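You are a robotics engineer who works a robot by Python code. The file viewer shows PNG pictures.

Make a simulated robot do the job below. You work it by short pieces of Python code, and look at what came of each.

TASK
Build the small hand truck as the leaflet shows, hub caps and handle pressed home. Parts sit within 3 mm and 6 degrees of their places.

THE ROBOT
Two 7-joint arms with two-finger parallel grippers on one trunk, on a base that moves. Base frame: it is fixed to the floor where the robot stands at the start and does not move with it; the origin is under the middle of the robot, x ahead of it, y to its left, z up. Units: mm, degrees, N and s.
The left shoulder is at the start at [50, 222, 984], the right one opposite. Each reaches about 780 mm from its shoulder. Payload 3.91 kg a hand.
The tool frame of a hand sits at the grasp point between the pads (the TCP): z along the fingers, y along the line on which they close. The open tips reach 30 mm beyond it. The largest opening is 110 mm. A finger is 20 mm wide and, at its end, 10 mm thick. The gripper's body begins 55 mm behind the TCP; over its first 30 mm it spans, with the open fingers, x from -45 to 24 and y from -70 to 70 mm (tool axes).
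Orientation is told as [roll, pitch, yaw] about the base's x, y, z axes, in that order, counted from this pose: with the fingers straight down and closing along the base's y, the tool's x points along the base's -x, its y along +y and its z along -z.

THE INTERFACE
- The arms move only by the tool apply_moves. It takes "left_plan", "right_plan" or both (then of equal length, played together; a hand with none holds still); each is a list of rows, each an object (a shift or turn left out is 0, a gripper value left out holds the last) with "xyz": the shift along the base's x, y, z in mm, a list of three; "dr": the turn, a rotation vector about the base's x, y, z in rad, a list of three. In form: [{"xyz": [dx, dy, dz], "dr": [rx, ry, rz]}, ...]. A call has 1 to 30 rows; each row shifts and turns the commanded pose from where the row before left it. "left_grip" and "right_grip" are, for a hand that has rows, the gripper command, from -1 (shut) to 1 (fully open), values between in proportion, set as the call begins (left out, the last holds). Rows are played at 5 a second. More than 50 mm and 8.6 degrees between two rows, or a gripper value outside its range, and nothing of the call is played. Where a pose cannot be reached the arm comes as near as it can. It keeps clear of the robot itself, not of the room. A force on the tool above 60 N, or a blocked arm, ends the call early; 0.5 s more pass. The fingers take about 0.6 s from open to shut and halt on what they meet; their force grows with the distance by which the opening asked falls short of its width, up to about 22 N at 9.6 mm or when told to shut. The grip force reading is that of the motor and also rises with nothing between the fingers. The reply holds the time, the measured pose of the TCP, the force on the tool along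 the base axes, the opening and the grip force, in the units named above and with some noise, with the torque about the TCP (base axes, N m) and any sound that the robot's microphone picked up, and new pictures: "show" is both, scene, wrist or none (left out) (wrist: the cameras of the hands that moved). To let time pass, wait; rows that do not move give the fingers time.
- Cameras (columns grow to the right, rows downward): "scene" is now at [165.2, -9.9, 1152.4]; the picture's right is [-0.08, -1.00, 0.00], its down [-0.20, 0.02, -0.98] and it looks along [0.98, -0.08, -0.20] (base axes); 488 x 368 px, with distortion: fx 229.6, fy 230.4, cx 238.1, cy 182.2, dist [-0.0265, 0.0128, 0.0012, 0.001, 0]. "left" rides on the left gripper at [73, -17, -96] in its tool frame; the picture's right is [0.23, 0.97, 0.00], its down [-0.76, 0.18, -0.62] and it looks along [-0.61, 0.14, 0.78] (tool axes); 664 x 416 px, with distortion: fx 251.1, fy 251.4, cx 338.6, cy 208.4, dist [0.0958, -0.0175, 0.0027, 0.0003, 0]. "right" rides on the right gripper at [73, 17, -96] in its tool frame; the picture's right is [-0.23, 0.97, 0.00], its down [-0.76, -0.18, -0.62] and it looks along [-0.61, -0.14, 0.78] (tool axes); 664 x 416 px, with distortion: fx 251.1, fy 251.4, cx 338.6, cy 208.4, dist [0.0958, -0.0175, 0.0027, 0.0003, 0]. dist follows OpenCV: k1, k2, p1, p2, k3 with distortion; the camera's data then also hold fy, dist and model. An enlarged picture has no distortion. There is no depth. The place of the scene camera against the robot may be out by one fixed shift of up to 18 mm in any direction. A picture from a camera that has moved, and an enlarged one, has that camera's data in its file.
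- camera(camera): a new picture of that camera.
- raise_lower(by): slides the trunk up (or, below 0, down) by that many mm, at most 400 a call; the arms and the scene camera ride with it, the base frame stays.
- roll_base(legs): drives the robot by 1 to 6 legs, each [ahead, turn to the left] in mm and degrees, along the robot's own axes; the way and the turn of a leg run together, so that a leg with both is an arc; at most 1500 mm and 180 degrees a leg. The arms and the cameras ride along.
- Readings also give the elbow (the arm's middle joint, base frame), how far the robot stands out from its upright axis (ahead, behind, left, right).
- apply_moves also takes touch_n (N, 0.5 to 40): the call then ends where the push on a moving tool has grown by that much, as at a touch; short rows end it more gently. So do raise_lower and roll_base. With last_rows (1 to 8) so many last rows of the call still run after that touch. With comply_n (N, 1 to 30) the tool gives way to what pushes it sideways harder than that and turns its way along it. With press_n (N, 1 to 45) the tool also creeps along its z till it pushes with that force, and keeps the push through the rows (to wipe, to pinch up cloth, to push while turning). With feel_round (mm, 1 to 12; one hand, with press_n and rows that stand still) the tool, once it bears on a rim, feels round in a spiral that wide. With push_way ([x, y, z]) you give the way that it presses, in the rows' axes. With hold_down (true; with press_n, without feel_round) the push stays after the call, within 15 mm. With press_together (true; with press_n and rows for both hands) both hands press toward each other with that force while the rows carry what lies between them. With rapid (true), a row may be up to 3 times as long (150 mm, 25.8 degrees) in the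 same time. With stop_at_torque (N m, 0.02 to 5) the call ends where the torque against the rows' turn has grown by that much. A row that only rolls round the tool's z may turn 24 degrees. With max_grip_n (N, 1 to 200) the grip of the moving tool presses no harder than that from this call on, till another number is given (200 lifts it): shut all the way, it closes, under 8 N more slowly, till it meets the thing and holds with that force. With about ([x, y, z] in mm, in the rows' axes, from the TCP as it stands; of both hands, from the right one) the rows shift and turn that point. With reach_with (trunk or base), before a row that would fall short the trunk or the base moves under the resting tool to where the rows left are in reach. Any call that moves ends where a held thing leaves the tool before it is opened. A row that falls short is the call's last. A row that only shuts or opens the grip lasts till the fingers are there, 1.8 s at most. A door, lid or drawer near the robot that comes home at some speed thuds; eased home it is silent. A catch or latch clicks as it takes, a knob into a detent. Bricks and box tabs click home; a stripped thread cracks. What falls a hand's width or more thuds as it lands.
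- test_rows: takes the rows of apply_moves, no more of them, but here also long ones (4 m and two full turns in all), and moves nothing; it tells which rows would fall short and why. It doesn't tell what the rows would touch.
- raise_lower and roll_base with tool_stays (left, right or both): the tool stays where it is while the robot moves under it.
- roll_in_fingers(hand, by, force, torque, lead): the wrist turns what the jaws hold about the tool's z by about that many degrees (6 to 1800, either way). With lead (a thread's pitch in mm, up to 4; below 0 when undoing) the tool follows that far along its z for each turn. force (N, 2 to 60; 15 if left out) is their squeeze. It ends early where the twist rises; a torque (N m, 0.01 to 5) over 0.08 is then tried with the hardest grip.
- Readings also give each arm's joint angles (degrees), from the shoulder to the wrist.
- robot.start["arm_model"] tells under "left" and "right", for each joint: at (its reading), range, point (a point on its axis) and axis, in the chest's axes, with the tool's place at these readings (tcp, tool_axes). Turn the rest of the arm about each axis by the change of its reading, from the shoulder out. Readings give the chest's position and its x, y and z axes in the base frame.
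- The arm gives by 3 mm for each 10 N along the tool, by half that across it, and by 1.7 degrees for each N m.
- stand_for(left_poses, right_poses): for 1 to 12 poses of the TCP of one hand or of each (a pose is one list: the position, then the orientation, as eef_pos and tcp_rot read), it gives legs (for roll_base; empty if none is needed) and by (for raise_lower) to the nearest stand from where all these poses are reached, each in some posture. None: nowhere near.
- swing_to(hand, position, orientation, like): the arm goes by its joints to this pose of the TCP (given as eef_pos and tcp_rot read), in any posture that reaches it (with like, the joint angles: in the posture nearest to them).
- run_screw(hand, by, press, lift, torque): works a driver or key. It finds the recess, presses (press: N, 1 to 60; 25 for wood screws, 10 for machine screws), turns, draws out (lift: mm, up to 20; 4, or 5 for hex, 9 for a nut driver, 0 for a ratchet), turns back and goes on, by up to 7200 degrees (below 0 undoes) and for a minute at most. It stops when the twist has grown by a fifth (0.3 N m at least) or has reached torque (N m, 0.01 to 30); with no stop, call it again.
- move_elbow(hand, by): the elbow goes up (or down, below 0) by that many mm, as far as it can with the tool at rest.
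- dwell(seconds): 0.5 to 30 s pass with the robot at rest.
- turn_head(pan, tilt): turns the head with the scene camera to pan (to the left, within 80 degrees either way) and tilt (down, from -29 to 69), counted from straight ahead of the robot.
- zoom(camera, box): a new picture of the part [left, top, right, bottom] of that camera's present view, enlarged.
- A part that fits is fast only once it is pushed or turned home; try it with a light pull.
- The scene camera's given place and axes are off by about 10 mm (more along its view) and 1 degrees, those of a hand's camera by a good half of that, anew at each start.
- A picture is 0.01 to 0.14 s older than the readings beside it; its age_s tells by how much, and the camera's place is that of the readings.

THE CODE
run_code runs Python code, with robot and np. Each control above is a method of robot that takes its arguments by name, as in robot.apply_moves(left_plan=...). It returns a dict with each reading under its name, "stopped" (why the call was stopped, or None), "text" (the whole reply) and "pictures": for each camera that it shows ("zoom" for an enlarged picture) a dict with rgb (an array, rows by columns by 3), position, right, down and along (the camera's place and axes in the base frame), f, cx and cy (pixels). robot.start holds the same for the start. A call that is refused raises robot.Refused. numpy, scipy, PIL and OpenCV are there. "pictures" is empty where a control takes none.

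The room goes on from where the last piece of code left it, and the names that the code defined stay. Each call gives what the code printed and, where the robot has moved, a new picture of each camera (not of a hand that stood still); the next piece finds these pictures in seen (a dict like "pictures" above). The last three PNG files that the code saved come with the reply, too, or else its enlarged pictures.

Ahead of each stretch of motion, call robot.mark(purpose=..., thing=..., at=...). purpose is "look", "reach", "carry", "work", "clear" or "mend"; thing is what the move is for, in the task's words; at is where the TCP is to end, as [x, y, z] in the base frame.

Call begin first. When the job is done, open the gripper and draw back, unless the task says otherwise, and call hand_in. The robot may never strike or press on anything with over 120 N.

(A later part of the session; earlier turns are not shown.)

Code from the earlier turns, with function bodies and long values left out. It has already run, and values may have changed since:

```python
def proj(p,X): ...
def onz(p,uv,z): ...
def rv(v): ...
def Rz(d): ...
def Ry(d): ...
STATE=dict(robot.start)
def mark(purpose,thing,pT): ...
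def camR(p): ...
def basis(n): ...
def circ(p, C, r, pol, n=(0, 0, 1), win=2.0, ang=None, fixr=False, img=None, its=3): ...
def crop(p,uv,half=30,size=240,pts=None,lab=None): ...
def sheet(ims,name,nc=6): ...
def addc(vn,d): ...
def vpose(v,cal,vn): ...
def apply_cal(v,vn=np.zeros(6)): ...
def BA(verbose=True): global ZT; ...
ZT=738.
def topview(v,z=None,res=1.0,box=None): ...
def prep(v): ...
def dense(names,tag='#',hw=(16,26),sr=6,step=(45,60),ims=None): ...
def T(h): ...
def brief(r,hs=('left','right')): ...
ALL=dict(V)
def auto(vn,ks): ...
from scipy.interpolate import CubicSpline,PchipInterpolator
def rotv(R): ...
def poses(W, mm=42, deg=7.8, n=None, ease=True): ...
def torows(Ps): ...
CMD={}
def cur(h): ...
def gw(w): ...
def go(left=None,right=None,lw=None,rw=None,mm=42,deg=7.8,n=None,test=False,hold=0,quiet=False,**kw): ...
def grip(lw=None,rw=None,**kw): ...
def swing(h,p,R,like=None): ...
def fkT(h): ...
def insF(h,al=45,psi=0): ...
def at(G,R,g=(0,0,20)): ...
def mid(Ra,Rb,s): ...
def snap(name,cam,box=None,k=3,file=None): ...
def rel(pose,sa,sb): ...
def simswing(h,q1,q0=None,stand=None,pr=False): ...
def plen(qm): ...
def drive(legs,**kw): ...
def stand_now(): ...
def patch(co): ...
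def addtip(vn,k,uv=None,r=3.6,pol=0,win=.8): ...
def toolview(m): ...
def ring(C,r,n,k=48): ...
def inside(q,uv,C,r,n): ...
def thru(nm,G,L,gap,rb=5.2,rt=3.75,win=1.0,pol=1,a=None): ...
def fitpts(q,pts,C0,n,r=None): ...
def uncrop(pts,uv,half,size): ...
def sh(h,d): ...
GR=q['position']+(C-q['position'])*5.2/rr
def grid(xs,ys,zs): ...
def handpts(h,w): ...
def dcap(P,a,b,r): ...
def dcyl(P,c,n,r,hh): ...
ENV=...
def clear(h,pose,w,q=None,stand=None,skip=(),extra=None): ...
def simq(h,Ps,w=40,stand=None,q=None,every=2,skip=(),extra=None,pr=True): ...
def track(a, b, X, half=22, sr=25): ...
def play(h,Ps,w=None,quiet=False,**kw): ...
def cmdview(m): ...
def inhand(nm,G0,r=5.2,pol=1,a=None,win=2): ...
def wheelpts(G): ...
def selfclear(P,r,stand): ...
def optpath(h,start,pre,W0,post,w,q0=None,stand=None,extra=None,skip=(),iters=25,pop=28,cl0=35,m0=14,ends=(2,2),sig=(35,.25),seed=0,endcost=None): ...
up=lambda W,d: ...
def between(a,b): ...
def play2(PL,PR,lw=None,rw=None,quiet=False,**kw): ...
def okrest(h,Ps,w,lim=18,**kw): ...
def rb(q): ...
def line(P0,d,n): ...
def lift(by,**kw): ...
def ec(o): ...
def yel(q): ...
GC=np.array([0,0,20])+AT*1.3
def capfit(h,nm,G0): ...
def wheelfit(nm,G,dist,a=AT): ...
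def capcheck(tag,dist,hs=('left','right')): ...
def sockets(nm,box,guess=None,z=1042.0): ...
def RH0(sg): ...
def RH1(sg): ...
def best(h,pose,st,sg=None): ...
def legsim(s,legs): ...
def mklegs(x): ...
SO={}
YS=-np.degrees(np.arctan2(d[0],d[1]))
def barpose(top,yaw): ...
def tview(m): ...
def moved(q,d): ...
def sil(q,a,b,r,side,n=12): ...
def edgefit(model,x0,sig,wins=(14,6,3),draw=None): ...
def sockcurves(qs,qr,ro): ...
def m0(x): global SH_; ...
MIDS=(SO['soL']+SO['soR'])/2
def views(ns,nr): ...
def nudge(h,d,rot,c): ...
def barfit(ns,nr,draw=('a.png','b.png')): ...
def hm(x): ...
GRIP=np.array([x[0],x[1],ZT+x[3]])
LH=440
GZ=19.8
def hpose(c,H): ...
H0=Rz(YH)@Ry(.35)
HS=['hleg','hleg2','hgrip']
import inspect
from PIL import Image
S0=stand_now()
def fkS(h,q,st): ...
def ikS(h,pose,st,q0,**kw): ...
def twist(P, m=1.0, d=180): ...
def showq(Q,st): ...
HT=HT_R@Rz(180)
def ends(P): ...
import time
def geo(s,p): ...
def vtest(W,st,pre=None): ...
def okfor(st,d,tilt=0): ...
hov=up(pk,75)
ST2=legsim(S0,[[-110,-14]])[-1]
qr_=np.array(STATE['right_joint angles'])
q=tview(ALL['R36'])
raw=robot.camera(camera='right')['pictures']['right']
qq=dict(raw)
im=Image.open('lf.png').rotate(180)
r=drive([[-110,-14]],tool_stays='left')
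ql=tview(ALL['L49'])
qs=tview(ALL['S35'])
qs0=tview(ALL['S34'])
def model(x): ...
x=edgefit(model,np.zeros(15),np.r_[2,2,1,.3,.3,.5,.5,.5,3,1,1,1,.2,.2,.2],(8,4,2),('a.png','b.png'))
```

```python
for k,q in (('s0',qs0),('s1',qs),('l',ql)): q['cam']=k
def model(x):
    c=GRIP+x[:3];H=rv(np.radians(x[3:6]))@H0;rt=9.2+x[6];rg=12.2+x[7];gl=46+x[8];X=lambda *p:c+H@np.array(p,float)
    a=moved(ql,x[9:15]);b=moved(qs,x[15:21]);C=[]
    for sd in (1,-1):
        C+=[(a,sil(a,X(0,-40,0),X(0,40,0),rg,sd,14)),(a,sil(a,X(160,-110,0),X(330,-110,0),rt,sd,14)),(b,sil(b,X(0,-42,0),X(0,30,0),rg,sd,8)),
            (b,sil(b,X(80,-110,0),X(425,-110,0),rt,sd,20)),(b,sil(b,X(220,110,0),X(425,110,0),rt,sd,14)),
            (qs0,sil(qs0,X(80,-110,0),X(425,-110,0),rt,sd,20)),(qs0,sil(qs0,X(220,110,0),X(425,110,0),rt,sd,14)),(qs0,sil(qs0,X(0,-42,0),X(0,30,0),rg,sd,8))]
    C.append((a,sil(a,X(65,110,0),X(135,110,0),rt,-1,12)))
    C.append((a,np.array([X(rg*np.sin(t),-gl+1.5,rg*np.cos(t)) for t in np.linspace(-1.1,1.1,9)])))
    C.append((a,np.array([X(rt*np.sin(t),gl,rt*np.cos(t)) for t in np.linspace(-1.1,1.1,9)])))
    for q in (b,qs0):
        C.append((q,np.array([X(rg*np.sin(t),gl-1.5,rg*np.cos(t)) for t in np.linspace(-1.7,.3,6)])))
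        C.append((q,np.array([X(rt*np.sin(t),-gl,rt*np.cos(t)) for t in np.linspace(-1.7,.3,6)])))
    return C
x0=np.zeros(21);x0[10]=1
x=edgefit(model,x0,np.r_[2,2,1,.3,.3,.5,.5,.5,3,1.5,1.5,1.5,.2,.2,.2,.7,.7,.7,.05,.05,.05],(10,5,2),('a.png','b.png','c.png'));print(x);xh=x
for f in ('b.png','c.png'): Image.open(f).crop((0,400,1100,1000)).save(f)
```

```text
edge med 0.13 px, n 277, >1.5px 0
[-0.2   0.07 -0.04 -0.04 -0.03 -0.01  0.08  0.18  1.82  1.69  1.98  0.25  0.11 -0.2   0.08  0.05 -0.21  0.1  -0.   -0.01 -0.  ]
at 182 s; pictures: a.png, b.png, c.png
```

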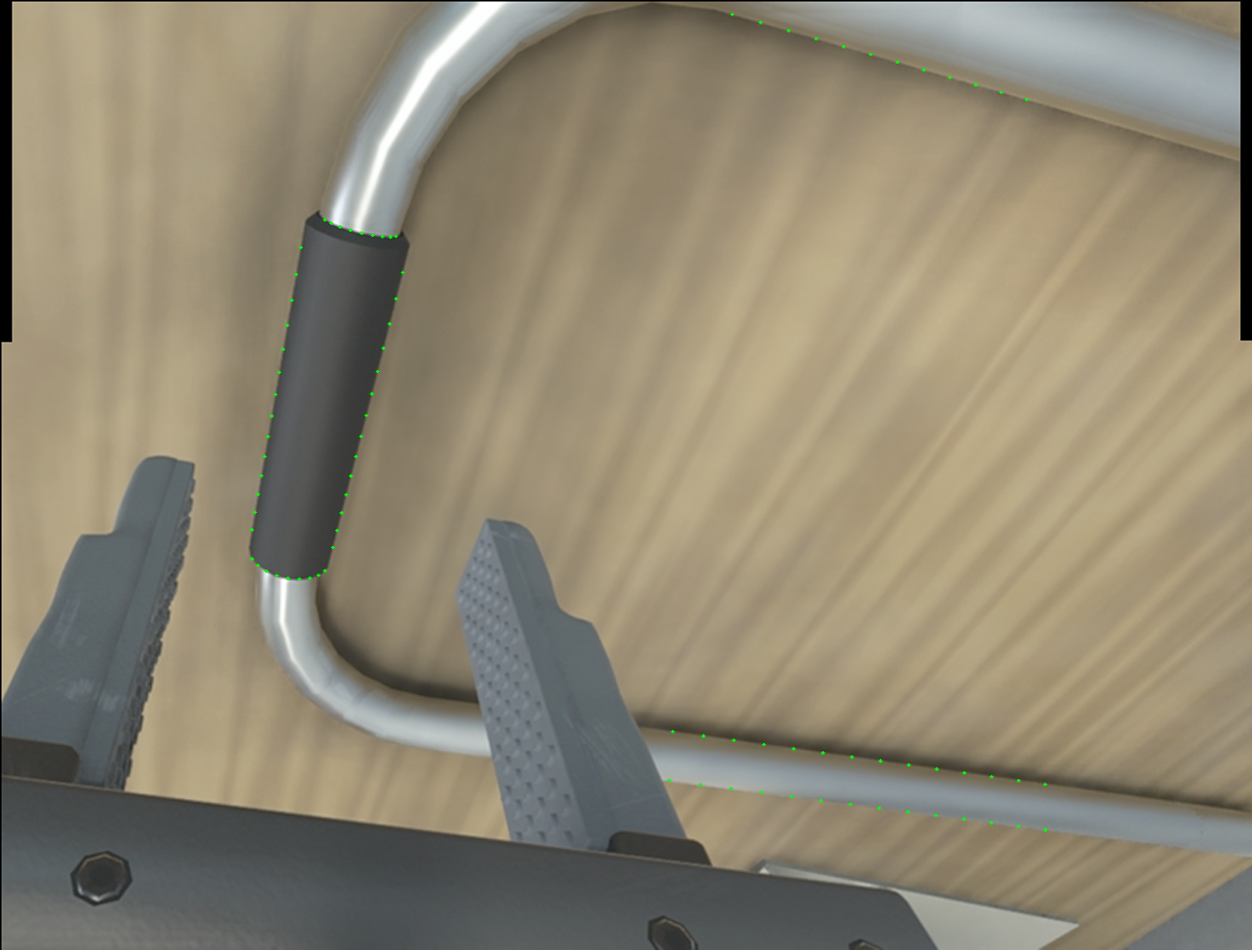

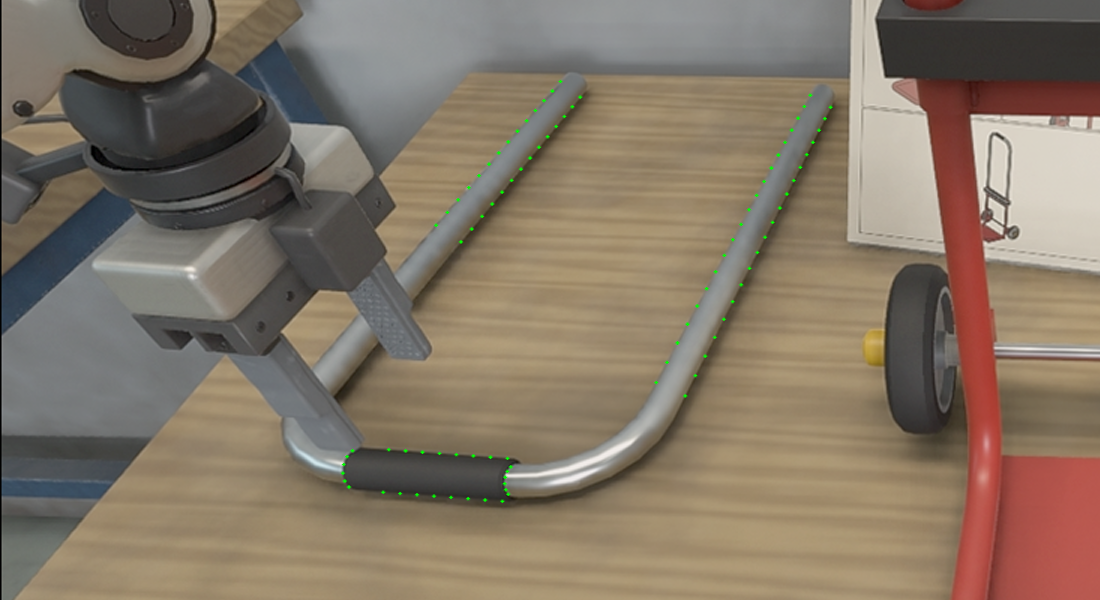

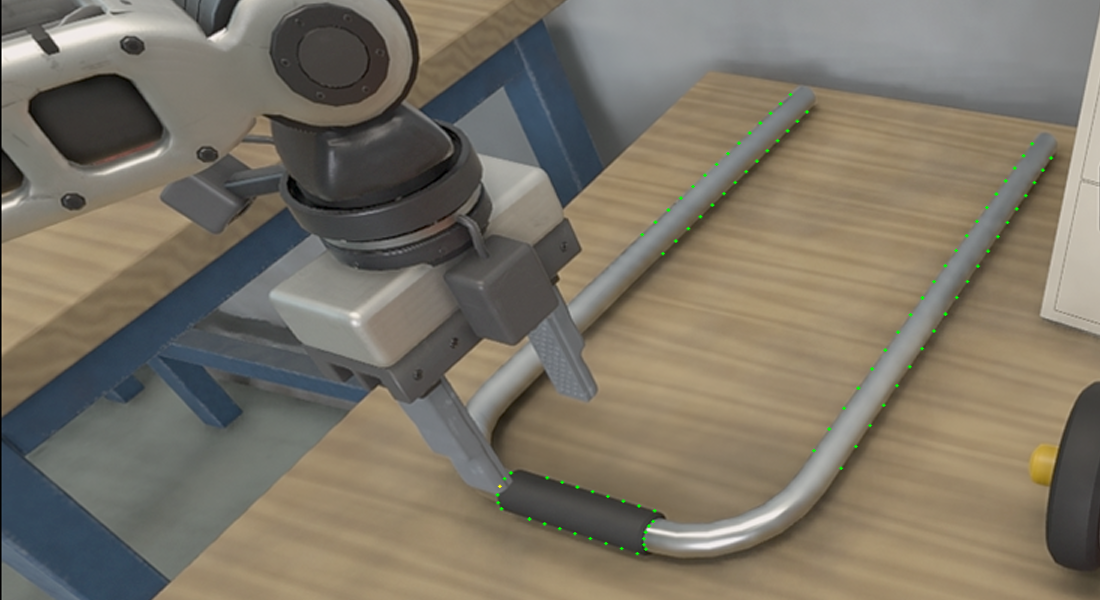

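```python
cH=GRIP+xh[:3];HH=rv(np.radians(xh[3:6]))@H0;RTUBE=9.2+xh[6];RG=12.2+xh[7];GL=46+xh[8]
a=moved(ql,xh[9:15]);tv=toolview(ALL['L49'])
Rt=camR(a)@camR(tv).T;pt=a['position']-Rt@tv['position'];print('tool by camera',pt,np.degrees(rotv(Rt@T('left')[1].T)))
pk=hpose(cH,HH)
Rt2=mid(Rt,fkT('left')[1],.3)
d=pk[0]-pt+[0,0,.2];rot=np.degrees(rotv(pk[1]@Rt2.T));print(d,rot)
CMD['left']=(pt,Rt2)
mark('reach','handle',pk[0]);go(left=[up(pk,.2)],lw=42,n=4)
if abs(STATE['left_force'][2])<4: grip(lw=0,max_grip_n=200)
```

```text
tool by camera [881.21 274.91 843.34] [ 0.11 -0.2   0.08]
[ -2.49  -3.53 -73.57] [-0.42  0.53  0.39]
t 183.3 stopped: None chest [ 381.71 -102.82 1104.7 ]
  left [876.62 269.9  770.1 ] F [-0.54  0.57  2.1 ] M [-0.   -0.09  0.  ] w 42.3 g 0.0 q [ 38.  74. -54.  87.  78. -76. -72.] E [ 616.  359. 1041.]
  + left joints allow a turn about the tool's z of [100.0, -240.0]
  + stops so far 2
   err [-2.1  -1.47  0.33] [ 0.04  0.08 -0.  ]
t 183.8 stopped: None chest [ 382.02 -102.76 1104.6 ]
  left [876.93 269.97 770.1 ] F [0.99 0.69 2.3 ] M [-0.02 -0.05  0.01] w 24.7 g 22.3 q [ 38.  74. -54.  87.  78. -76. -72.] E [ 616.  359. 1041.]
  + left_mean force [-0.02, -0.06, 2.51]
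  + right_mean force [0.21, 0.46, -0.33]
  + left joints allow a turn about the tool's z of [100.0, -240.0]
  + stops so far 2
at 184 s; pictures: scene, left
```

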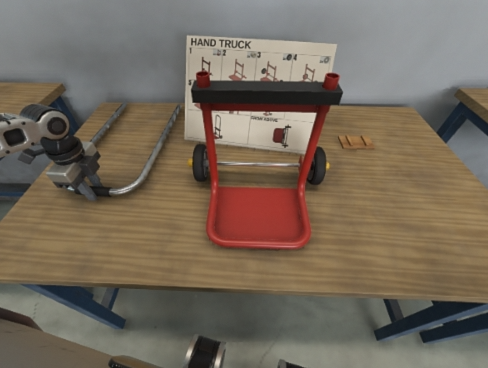

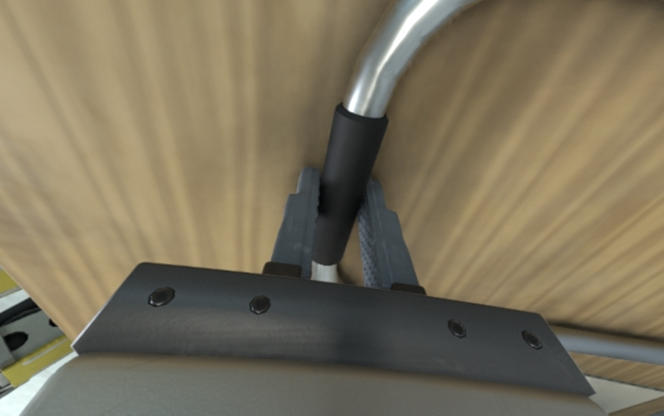

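```python
snap('L50','left',[230,0,664,416],2);snap('S36','scene',[40,80,200,220],2)
mark('carry','handle',up(pk,25)[0]);go(left=[up(cur('left'),25)],n=3,hold=2)
snap('L51','left',[230,0,664,416],2,'a.png');snap('S37','scene',[40,80,200,220],2,'b.png')
```

```text
t 184.9 stopped: None chest [ 382.37 -102.39 1104.6 ]
  left [875.25 270.17 793.6 ] F [ 0.72 -0.69 -4.4 ] M [-0.    0.21  0.03] w 24.8 g 22.1 q [ 40.  76. -52.  89.  79. -79. -71.] E [ 611.  365. 1048.]
  + left_mean force [0.57, -0.19, -3.87]
  + right_mean force [-0.19, 0.34, 0.13]
  + left joints allow a turn about the tool's z of [100.0, -240.0]
  + stops so far 2
   err [-3.47 -1.2  -1.17] [0.14 0.07 0.2 ]
at 185 s; pictures: scene, left, a.png, b.png
```

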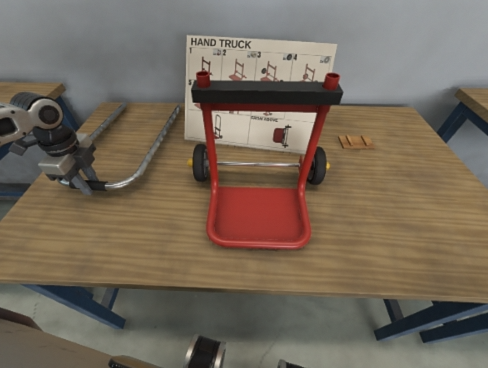

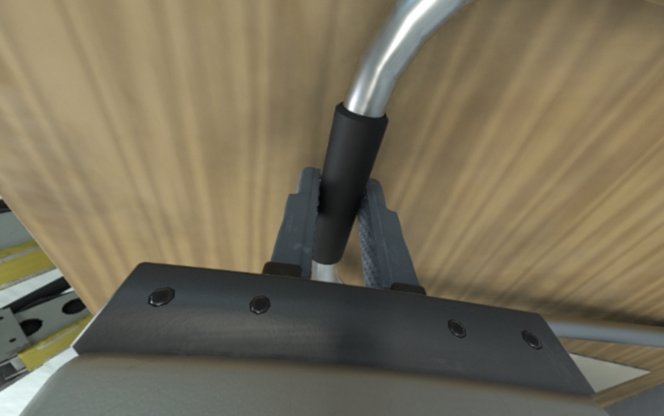

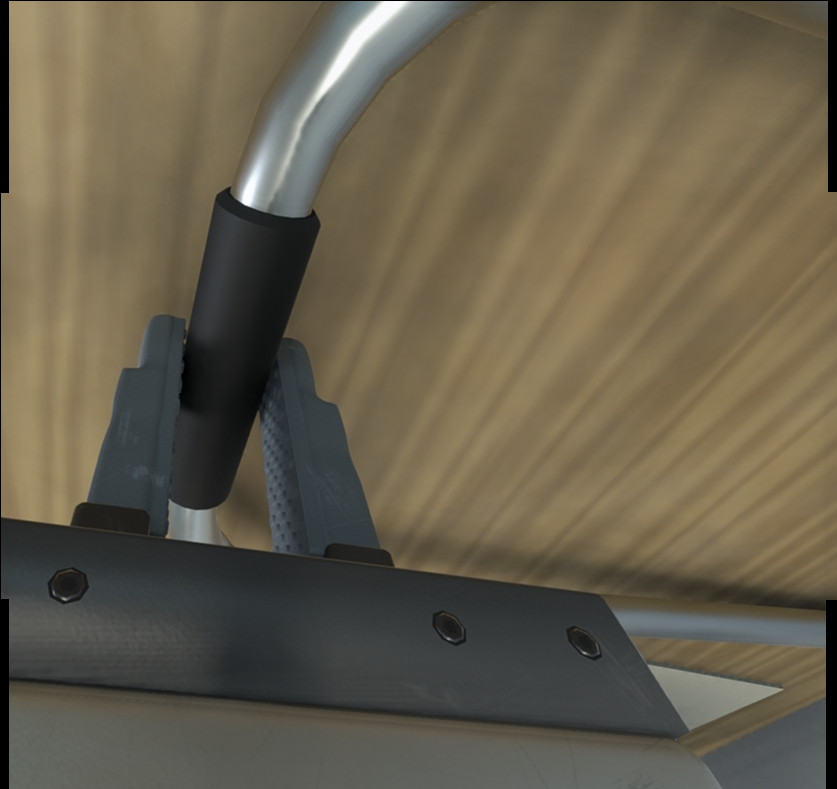

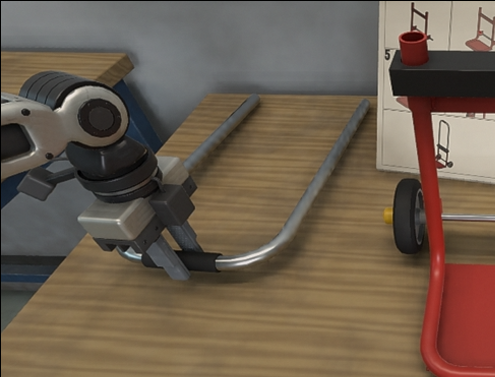

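```python
qs=tview(ALL['S35'])
for uv in ((310,316),(0,672),(2,852),(1480,912),(1256,331)): print(uv,onz(qs,uv,ZT))
print('leaflet bl',onz(qs,(565,429),ZT),'tl',onz(qs,(571,113),1003))
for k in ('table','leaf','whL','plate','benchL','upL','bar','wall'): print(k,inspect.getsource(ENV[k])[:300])
def handfit_tool(name,x0,draw='a.png'):
    a=toolview(ALL[name]);a['lg']=tview(ALL[name])['lg']
    def model(x):
        c=np.array([0,0,GZ])+x[:3];H=rv(np.radians(x[3:6]))@HT.T;X=lambda *p:c+H@np.array(p,float);C=[]
        for sd in (1,-1): C+=[(a,sil(a,X(0,15,0),X(0,43,0),RG,sd,10))]
        C+=[(a,sil(a,X(0,-44,0),X(0,-18,0),RG,-1,8))]
        C.append((a,sil(a,X(230,-110,0),X(300,-110,0),RTUBE,1,10)))
        C.append((a,sil(a,X(245,-110,0),X(300,-110,0),RTUBE,-1,10)))
        C.append((a,np.array([X(RG*np.sin(t),-GL+1.5,RG*np.cos(t)) for t in np.linspace(-1.1,1.1,9)])))
        C.append((a,np.array([X(RTUBE*np.sin(t),GL,RTUBE*np.cos(t)) for t in np.linspace(-1.3,1.1,9)])))
        return C
    x=edgefit(model,x0,np.r_[2,.3,2,5,1,.3],(12,6,3),(draw,));print(name,x);return x
x50=handfit_tool('L50',np.zeros(6),'a.png');x51=handfit_tool('L51',np.r_[0,0,.5,3,0,0],'b.png')
```

```text
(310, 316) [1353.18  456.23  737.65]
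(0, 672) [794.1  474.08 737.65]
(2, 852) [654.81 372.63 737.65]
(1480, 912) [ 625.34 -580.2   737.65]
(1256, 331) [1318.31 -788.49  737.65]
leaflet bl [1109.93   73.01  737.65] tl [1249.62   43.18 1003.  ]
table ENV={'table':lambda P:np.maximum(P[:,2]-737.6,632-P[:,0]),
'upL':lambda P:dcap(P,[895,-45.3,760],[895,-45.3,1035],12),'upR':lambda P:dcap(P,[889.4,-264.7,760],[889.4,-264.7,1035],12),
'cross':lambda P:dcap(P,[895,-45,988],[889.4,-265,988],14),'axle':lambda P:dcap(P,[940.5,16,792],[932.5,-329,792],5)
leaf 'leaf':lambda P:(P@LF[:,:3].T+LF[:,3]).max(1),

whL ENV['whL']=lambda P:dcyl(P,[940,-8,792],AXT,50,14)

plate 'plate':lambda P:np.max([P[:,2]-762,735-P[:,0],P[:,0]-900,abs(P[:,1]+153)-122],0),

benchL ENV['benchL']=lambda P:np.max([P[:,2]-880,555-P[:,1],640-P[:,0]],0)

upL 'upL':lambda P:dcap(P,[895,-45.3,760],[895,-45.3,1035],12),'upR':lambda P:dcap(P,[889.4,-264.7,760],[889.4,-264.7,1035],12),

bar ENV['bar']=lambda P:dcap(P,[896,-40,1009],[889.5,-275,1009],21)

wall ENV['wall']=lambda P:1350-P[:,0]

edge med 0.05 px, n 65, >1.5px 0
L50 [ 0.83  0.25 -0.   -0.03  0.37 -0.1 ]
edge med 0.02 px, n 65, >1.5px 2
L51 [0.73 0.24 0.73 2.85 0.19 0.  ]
at 185 s; pictures: a.png, b.png
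```

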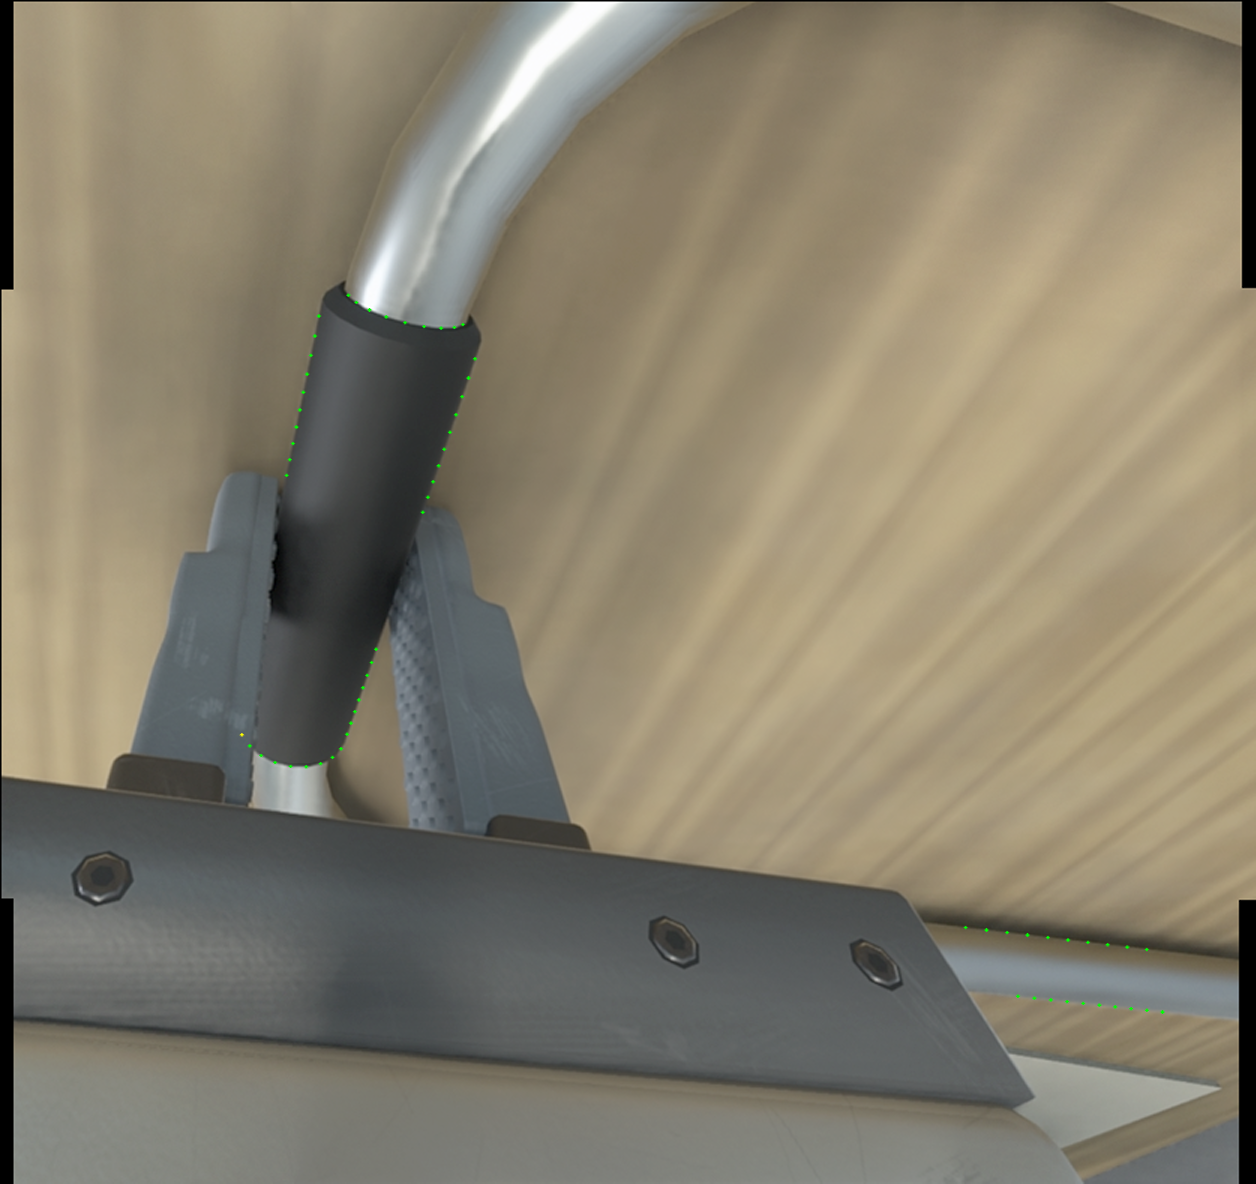

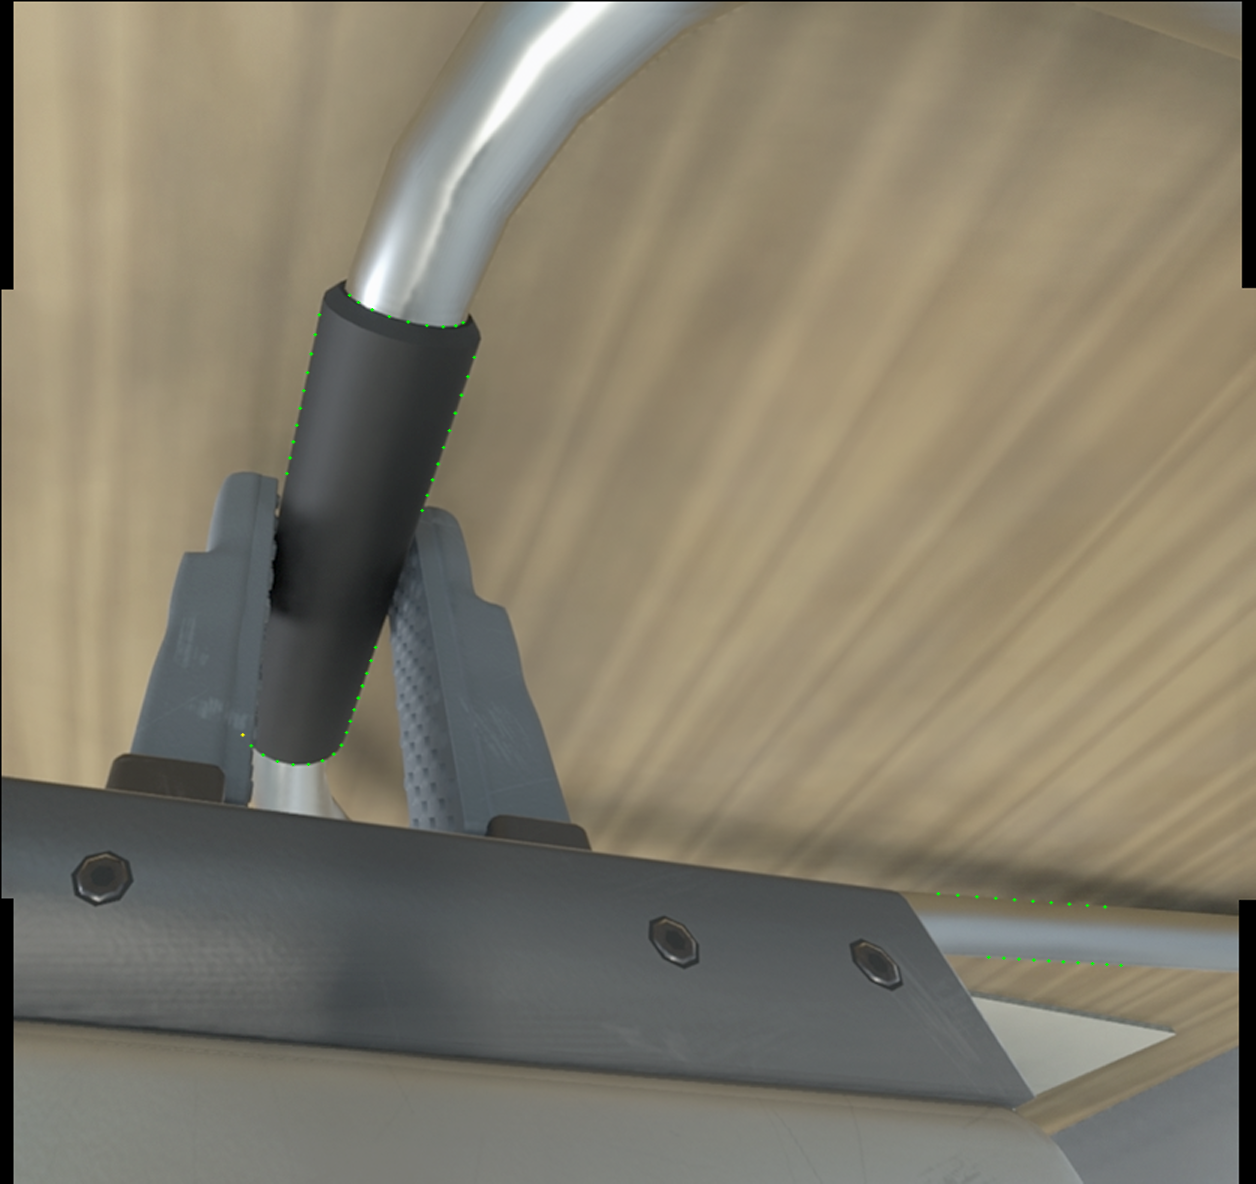

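```python
def setgrasp(x):
    global GC,GR
    GC=np.array([0,0,GZ])+x[:3];GR=rv(np.radians(x[3:6]))@HT.T
setgrasp(x51)
def tool_of(c,H): R=H@GR.T;return (c-R@GC,R)
def handle_of(P): return P[0]+P[1]@GC,P[1]@GR
def par_pose(w):
    mu,mv,ps,th,li=w;H=Rz(ps)@Ry(th);t=np.radians(th)
    z=ZT+li+max(RTUBE*np.cos(t)-np.sin(t),(RTUBE-1)*np.cos(t))
    return tool_of(np.array([mu,mv,z])-LH*H[:,0],H)
def par_of(P):
    c,H=handle_of(P);m=c+LH*H[:,0];th=np.degrees(np.arctan2(-H[2,0],H[2,2]));ps=np.degrees(np.arctan2(-H[0,1],H[1,1]));t=np.radians(th)
    return np.array([m[0],m[1],ps,th,m[2]-ZT-max(RTUBE*np.cos(t)-np.sin(t),(RTUBE-1)*np.cos(t))]),np.degrees(np.arcsin(H[2,1]))
print(par_of(cur('left')),par_of(T('left')),par_of(fkT('left')))
w0=par_of(cur('left'))[0]
wt=np.array([MIDS[0],MIDS[1],180+YS,90,MIDS[2]+20-ZT])
Hp=np.array([[l,s*110,0] for s in (-1,1) for l in np.linspace(50,431,14)]+[[15,95,0],[15,-95,0],[0,60,0],[0,-60,0]],float)
HX=np.c_[Hp@GR.T+GC,np.full(len(Hp),9.5)]
def parpath(Wp,mm=40,deg=7.5,em=45,n=None,ease=(1,1)):
    Wp=np.array(Wp,float);PP=[par_pose(w) for w in Wp]
    dist=lambda a,b,wa,wb:np.linalg.norm([np.linalg.norm(a[0]-b[0])/mm,np.degrees(np.linalg.norm(rotv(a[1]@b[1].T)))/deg,np.linalg.norm((wa-wb)[[0,1,4]])/em],8)
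    t=np.r_[0,np.cumsum([dist(PP[i],PP[i+1],Wp[i],Wp[i+1]) for i in range(len(PP)-1)])]
    f=PchipInterpolator(t,Wp);tt=np.linspace(0,t[-1],70);ww=f(tt);pp=[par_pose(w) for w in ww]
    c=np.r_[0,np.cumsum([dist(pp[i],pp[i+1],ww[i],ww[i+1]) for i in range(len(pp)-1)])]
    a=[(i+1)/(ease[0]+1) for i in range(ease[0])];b=[(i+1)/(ease[1]+1) for i in range(ease[1])][::-1]
    k=int(np.ceil(c[-1]-sum(a)-sum(b))) if n is None else n-len(a)-len(b)
    w=np.r_[a,np.ones(max(k,0)),b];ws=f(np.clip(np.interp(np.r_[0,np.cumsum(w)]/w.sum()*c[-1],c,tt),0,t[-1]))
    return ws,[par_pose(w) for w in ws]
ST=stand_now();SK=HS+['table']
G0=np.array([[1190,260,20,15,0],[1040,300,55,40,0],[900,260,95,74,0],[860,220,120,90,50],[860,170,150,90,240],[880,0,172,90,345]],float)
SG=np.array([[30,20,6,4,0],[40,30,8,5,0],[40,40,10,0,0],[40,40,10,0,8],[40,40,8,0,25],[20,30,4,0,3]],float)
def pcost(G,pr=False,st=None):
    st=st or ST
    ws,Ps=parpath(np.vstack([w0,G,wt]));o=simq('left',Ps,25,st,None,every=2,skip=SK,extra=HX,pr=pr)
    P=np.array([p for p,R in Ps]);c=np.linalg.norm(np.diff(P,axis=0),axis=1).sum()/42+.5*len(Ps)+(np.diff(P,2,axis=0)**2).sum()/600
    c+=np.abs(np.diff([a[0] for a in o],axis=0)).sum()/60+(np.diff(ws[:,2:4],2,axis=0)**2).sum()/30
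    for i,(q,e,m,cl,k,Pp,r) in enumerate(o):
        c+=max(e-.5,0)+max(16-m,0)**2/25+max(30-selfclear(Pp,r,st),0)**2/100
        if 3<=i<len(o)-2: c+=max((55 if ws[i,4]<320 else 30)-cl,0)**2/60
        if ws[i,4]<20:
            for s in (-1,1):
                e_=ws[i,:2]+s*110*Rz(ws[i,2])[:2,1];c+=max(e_[1]-420,0)**2/50+max(700-e_[0],0)**2/50
            if i:
                d=ws[i,:2]-ws[i-1,:2];lat=abs(d@Rz(ws[i,2])[:2,1])/np.linalg.norm(d);t=np.radians(ws[i,3])
                tq=lat*.6*max(1.05*np.cos(t)-.1,0)/(np.cos(t)+.4*np.sin(t));c+=(max(tq-.15,0)/.15)**2
                if pr and i%2==0: print('   ',i,ws[i].round(),'tq %.2f'%tq)
    return c
def cem(f,G0,SG,iters=25,pop=28,seed=0):
    rng=np.random.default_rng(seed);mu=np.zeros(G0.shape);sd=np.ones(G0.shape);bst=(f(G0),mu)
    for it in range(iters):
        X=mu+sd*rng.standard_normal((pop,)+G0.shape);c=np.array([f(G0+x*SG) for x in X]);k=np.argsort(c)[:pop//4]
        if c[k[0]]<bst[0]: bst=(c[k[0]],X[k[0]])
        sd=.8*sd+.2*np.sqrt(((X[k]-mu)**2).mean(0))*.8;mu=X[k].mean(0)
    print('cost',bst[0]);return G0+bst[1]*SG
t0=time.time();print(pcost(G0,True),time.time()-t0)
```

```text
(array([1316.57,  233.79,   -5.01,    3.17,    3.07]), np.float64(0.1523367688616244)) (array([1313.17,  234.21,   -4.81,    3.25,    1.3 ]), np.float64(0.28653619502024585)) (array([1313.  ,  232.44,   -5.01,    3.29,    0.82]), np.float64(0.26145341836361335))
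0 [879. 271. 795.] [ 40.  76. -52.  88.  80. -79. -72.] e0 m36 c23 wall [ 613.  364. 1045.]
2 [844. 228. 813.] [ 40.  78. -52. 101.  81. -83. -55.] e0 m32 c42 leaf [ 606.  369. 1053.]
4 [810. 166. 846.] [ 43.  75. -50. 111.  84. -92. -34.] e0 m23 c31 leaf [ 617.  362. 1048.]
6 [793. 106. 888.] [  49.   67.  -48.  114.   91. -102.  -12.] e0 m13 c20 whL [ 648.  339. 1031.]
8 [799.  60. 941.] [  57.   59.  -45.  109.  101. -109.    5.] e0 m6 c14 upL [ 682.  310. 1026.]
10 [824.  38. 997.] [  64.   54.  -43.   99.  109. -111.   17.] e0 m4 c-3 upL [ 706.  287. 1035.]
12 [ 858.   34. 1048.] [  70.   51.  -40.   87.  114. -111.   25.] e0 m4 c8 bar [ 720.  274. 1049.]
14 [ 889.   49. 1096.] [  73.   51.  -37.   78.  118. -110.   31.] e0 m5 c64 upL [ 723.  273. 1063.]
16 [ 909.   84. 1134.] [  74.   54.  -32.   72.  123. -106.   35.] e0 m9 c118 leaf [ 712.  290. 1069.]
18 [ 913.  133. 1161.] [ 68.  62. -25.  72. 129. -99.  37.] e0 m16 c135 leaf [ 681.  321. 1067.]
20 [ 901.  186. 1180.] [ 53.  75. -16.  78. 140. -86.  37.] e0 m24 c137 benchL [ 623.  363. 1071.]
22 [ 867.  234. 1207.] [ 73.  99. -53.  86. 164. -70.  24.] e17 m0 c165 leaf [ 525.  397. 1125.]
24 [ 849.  228. 1254.] [ 87. 106. -57.  99. 157. -54.  40.] e0 m7 c168 plate [ 488.  400. 1119.]
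26 [ 846.  211. 1327.] [ 78. 101. -31. 102. 133. -51.  71.] e0 m31 c138 plate [ 512.  398. 1131.]
28 [ 843.  191. 1399.] [ 90.  68. -10.  99.  86. -84.  99.] e0 m31 c129 bar [ 659.  342. 1125.]
30 [ 844.  146. 1458.] [113.  55. -27.  95.  68. -92. 110.] e0 m23 c78 bar [ 692.  297. 1191.]
32 [ 851.   83. 1501.] [124.  41. -38.  89.  53. -97. 117.] e0 m18 c43 upL [ 705.  241. 1246.]
34 [ 859.   12. 1524.] [129.  29. -47.  81.  43. -98. 123.] e0 m17 c58 bar [ 706.  182. 1285.]
36 [ 865.  -64. 1522.] [131.  17. -53.  74.  36. -98. 130.] e0 m17 c52 bar [ 703.  125. 1304.]
38 [ 871. -138. 1509.] [132.   6. -58.  65.  31. -97. 136.] e0 m18 c23 upR [ 695.   67. 1311.]
39 [ 872. -156. 1504.] [132.   4. -59.  63.  30. -97. 137.] e0 m18 c15 upL [ 693.   53. 1310.]
  worst e 17 m 0 (-5, 'bar')
    2 [1281.  240.    2.    6.    2.] tq 0.12
    4 [1232.  251.   11.   10.    0.] tq 0.21
    6 [1181.  262.   22.   16.    0.] tq 0.29
    8 [1130.  279.   33.   24.    0.] tq 0.38
    10 [1081.  294.   45.   32.    0.] tq 0.39
    12 [1035.  300.   56.   41.    0.] tq 0.35
    14 [991. 294.  67.  50.   0.] tq 0.30
    16 [950. 282.  78.  60.   0.] tq 0.26
    18 [914. 267.  89.  70.   0.] tq 0.20
    20 [887. 252. 101.  79.   4.] tq 0.10
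489.05389699476734 0.12077784538269043
at 185 s; pictures: none, as the robot has not moved
```

```python
t0=time.time()
G1=cem(pcost,G0,SG,iters=16,pop=24);print(time.time()-t0)
print(G1.round());pcost(G1,True)
```

```text
cost 84.6006547125403
42.557321310043335
[[1118.  309.   14.   18.    0.]
 [ 904.  323.   52.   45.    0.]
 [ 875.  225.   92.   74.    0.]
 [ 912.  137.  104.   90.   32.]
 [ 871.  158.  137.   90.  262.]
 [ 873.  -13.  172.   90.  346.]]
0 [879. 271. 795.] [ 40.  76. -52.  88.  80. -79. -72.] e0 m36 c23 wall [ 613.  364. 1045.]
2 [828. 269. 817.] [ 37.  85. -52. 100.  85. -79. -64.] e0 m36 c66 leaf [ 584.  382. 1080.]
4 [767. 251. 854.] [ 36.  96. -52. 114.  93. -81. -52.] e0 m30 c75 leaf [ 554.  391. 1123.]
6 [719. 214. 898.] [ 39. 100. -49. 124. 103. -87. -38.] e0 m20 c89 leaf [ 538.  393. 1142.]
8 [687. 165. 945.] [ 43.  98. -42. 130. 115. -94. -20.] e0 m14 c94 leaf [ 543.  392. 1135.]
10 [673. 120. 994.] [ 47.  91. -35. 131. 128. -99.   2.] e0 m13 c110 leaf [ 566.  388. 1113.]
12 [ 691.   92. 1042.] [  52.   83.  -30.  124.  136. -101.   19.] e0 m14 c102 bar [ 596.  378. 1090.]
14 [ 743.   87. 1083.] [  58.   76.  -29.  111.  138. -103.   29.] e0 m12 c69 bar [ 627.  362. 1074.]
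16 [ 800.   87. 1117.] [  63.   70.  -30.   98.  137. -102.   35.] e0 m13 c82 bar [ 650.  346. 1069.]
18 [ 849.   96. 1146.] [ 65.  68. -29.  89. 136. -96.  39.] e0 m19 c128 bar [ 658.  341. 1070.]
20 [ 878.  120. 1168.] [ 60.  72. -25.  86. 139. -87.  39.] e0 m25 c127 leaf [ 641.  353. 1071.]
22 [ 900.  149. 1192.] [ 53.  75. -20.  83. 147. -77.  35.] e0 m17 c108 leaf [ 623.  363. 1071.]
24 [ 902.  159. 1242.] [ 52.  82. -17.  88. 149. -64.  41.] e0 m15 c118 whL [ 600.  376. 1090.]
26 [ 884.  165. 1315.] [ 70.  80. -19.  90. 132. -64.  62.] e0 m32 c115 plate [ 611.  371. 1102.]
28 [ 866.  171. 1388.] [ 94.  72. -25.  87. 112. -74.  81.] e0 m41 c134 bar [ 646.  351. 1130.]
30 [ 856.  168. 1452.] [114.  63. -33.  84.  92. -82.  94.] e0 m33 c115 bar [ 666.  325. 1179.]
32 [ 853.  117. 1491.] [125.  52. -42.  87.  72. -86. 110.] e0 m29 c69 bar [ 680.  289. 1227.]
34 [ 852.   47. 1517.] [132.  39. -52.  84.  57. -92. 123.] e0 m23 c51 upL [ 688.  234. 1276.]
36 [ 853.  -28. 1524.] [136.  26. -59.  78.  47. -96. 132.] e0 m19 c59 bar [ 688.  172. 1309.]
38 [ 862. -102. 1518.] [137.  14. -64.  70.  42. -96. 138.] e0 m19 c47 bar [ 685.  110. 1324.]
40 [ 872. -156. 1504.] [136.   6. -67.  63.  39. -94. 141.] e0 m21 c15 upL [ 682.   66. 1324.]
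  worst e 0 m 12 (15, 'upL')
    2 [1264.  259.   -1.    6.    2.] tq 0.23
    4 [1194.  290.    5.   11.    1.] tq 0.24
    6 [1123.  308.   13.   17.    0.] tq 0.21
    8 [1052.  315.   22.   24.    0.] tq 0.22
    10 [979. 320.  33.  32.   0.] tq 0.27
    12 [921. 323.  45.  40.   0.] tq 0.31
    14 [898. 322.  56.  48.   0.] tq 0.26
    16 [887. 304.  68.  55.   0.] tq 0.02
    18 [879. 271.  80.  64.   0.] tq 0.01
    20 [875. 229.  91.  73.   0.] tq 0.01
    22 [897. 167.  99.  85.  13.] tq 0.00
at 185 s; pictures: none, as the robot has not moved
```

```python
G1[0,4]=3;G1[1,4]=3.3;G1[2,3]=76;G1[2,4]=5;G1[3,4]=38
G2=cem(pcost,G1,SG*.55,iters=22,pop=26,seed=2)
print(G2.round());pcost(G2,True)
ws,Ps=parpath(np.vstack([w0,G2,wt]),n=27);Ps[0]=cur('left')
print(robot.test_rows(left_plan=torows(Ps+[up(Ps[-1],-30),up(Ps[-1],-60),up(Ps[-1],-100)]))['text'])
```

```text
cost 76.49112513557174
[[1137.  293.   14.   18.    3.]
 [ 910.  297.   48.   43.    3.]
 [ 866.  190.   83.   76.    5.]
 [ 912.  114.   96.   90.   39.]
 [ 886.  120.  134.   90.  265.]
 [ 872.  -21.  170.   90.  347.]]
0 [879. 271. 795.] [ 40.  76. -52.  88.  80. -79. -72.] e0 m36 c23 wall [ 613.  364. 1045.]
2 [831. 259. 823.] [ 38.  84. -51. 101.  85. -82. -61.] e0 m33 c62 leaf [ 589.  379. 1075.]
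4 [775. 229. 866.] [ 39.  91. -50. 114.  93. -87. -47.] e0 m28 c67 leaf [ 569.  388. 1104.]
6 [734. 183. 911.] [ 43.  91. -46. 123. 103. -95. -29.] e0 m20 c74 leaf [ 568.  388. 1108.]
8 [699. 133. 955.] [  48.   87.  -41.  129.  115. -100.   -8.] e0 m15 c81 leaf [ 581.  383. 1097.]
10 [ 679.   89. 1002.] [  54.   81.  -37.  130.  127. -101.   13.] e0 m14 c93 whL [ 604.  374. 1084.]
12 [ 695.   65. 1052.] [  59.   76.  -35.  124.  136. -100.   27.] e0 m15 c82 bar [ 625.  363. 1077.]
14 [ 748.   63. 1098.] [  64.   71.  -34.  110.  139. -101.   34.] e0 m14 c53 bar [ 647.  349. 1073.]
16 [ 799.   69. 1138.] [ 67.  68. -33.  97. 141. -99.  37.] e0 m16 c71 bar [ 661.  339. 1073.]
18 [ 841.   89. 1168.] [ 66.  69. -31.  88. 143. -94.  38.] e0 m21 c112 bar [ 657.  342. 1073.]
20 [ 876.  118. 1189.] [ 62.  71. -28.  82. 148. -86.  35.] e0 m16 c117 leaf [ 646.  349. 1071.]
22 [ 910.  135. 1223.] [ 63.  71. -26.  79. 148. -77.  37.] e0 m16 c101 leaf [ 647.  349. 1073.]
24 [ 899.  136. 1295.] [ 75.  74. -28.  85. 138. -68.  54.] e0 m26 c101 plate [ 639.  356. 1097.]
26 [ 887.  137. 1369.] [ 94.  70. -32.  85. 121. -69.  73.] e0 m43 c110 bar [ 655.  344. 1128.]
28 [ 874.  136. 1439.] [112.  63. -38.  83. 101. -74.  90.] e0 m41 c94 bar [ 669.  324. 1174.]
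30 [ 863.  107. 1482.] [125.  55. -46.  85.  82. -79. 107.] e0 m36 c65 bar [ 675.  299. 1219.]
32 [ 855.   47. 1513.] [134.  43. -55.  84.  64. -86. 122.] e0 m29 c54 upL [ 680.  250. 1272.]
34 [ 852.  -27. 1526.] [139.  28. -63.  78.  53. -92. 133.] e0 m23 c62 bar [ 678.  185. 1314.]
36 [ 861. -102. 1519.] [140.  15. -69.  70.  46. -93. 140.] e0 m22 c49 bar [ 676.  118. 1331.]
38 [ 872. -156. 1504.] [138.   7. -72.  63.  43. -92. 144.] e0 m23 c15 upL [ 674.   73. 1331.]
  worst e 0 m 14 (15, 'upL')
    2 [1266.  258.   -0.    7.    3.] tq 0.23
    4 [1198.  283.    7.   13.    3.] tq 0.22
    6 [1130.  293.   15.   19.    3.] tq 0.17
    8 [1055.  295.   24.   25.    3.] tq 0.21
    10 [976. 296.  35.  32.   3.] tq 0.26
    12 [915. 297.  46.  41.   3.] tq 0.30
    14 [893. 287.  57.  50.   3.] tq 0.11
    16 [877. 256.  67.  60.   4.] tq 0.00
    18 [868. 213.  77.  71.   4.] tq 0.01
    20 [878. 163.  87.  82.  10.] tq 0.03
every row is in reach
at 185 s; pictures: scene
```

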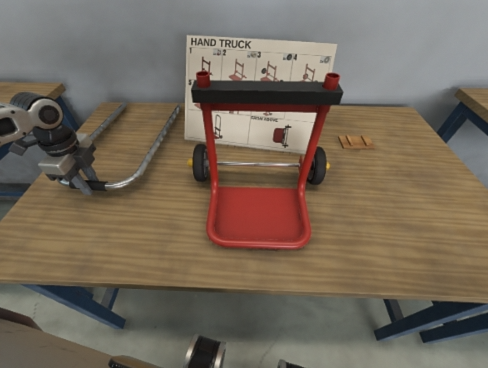

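```python
WS,PS=parpath(np.vstack([w0,G2,wt]))
def piece(i,j,**kw):
    ws,Ps=parpath(WS[i:j+1],**kw);c=cur('left');n=len(Ps)-1
    dp=c[0]-Ps[0][0];dr=rotv(c[1]@Ps[0][1].T)
    return ws,[(p+dp*max(0,1-k/min(n,5)),rv(dr*max(0,1-k/min(n,5)))@R) for k,(p,R) in enumerate(Ps)]
ws,Ps=piece(0,8,mm=32,deg=6,em=34);print(len(Ps))
mark('carry','handle',Ps[-1][0]);play('left',Ps)
snap('L52','left',[230,0,664,416],2);x52=handfit_tool('L52',x51,'a.png')
setgrasp(x52);print(par_of(cur('left')),par_of(fkT('left')));setgrasp(x51)
```

```text
12
t 187.5 stopped: None chest [ 382.24 -102.58 1104.6 ]
  left [695.73 134.57 956.  ] F [-0.91  0.81 -4.2 ] M [ 0.09 -0.11  0.04] w 24.7 g 22.0 q [  46.   88.  -40.  129.  115. -100.   -8.] E [ 581.  384. 1098.]
  + left joints allow a turn about the tool's z of [160.0, -180.0]
  + stops so far 2
   err [-3.57  1.62  1.14] [ 0.06 -0.21 -0.37]
edge med 0.03 px, n 66, >1.5px 0
L52 [0.76 0.32 2.02 3.64 0.61 0.31]
(array([1052.94,  291.62,   23.94,   25.96,   -3.63]), np.float64(0.26461068873832505)) (array([1051.65,  289.47,   23.6 ,   25.73,   -1.35]), np.float64(0.20290450479745742))
at 187 s; pictures: scene, left, a.png
```

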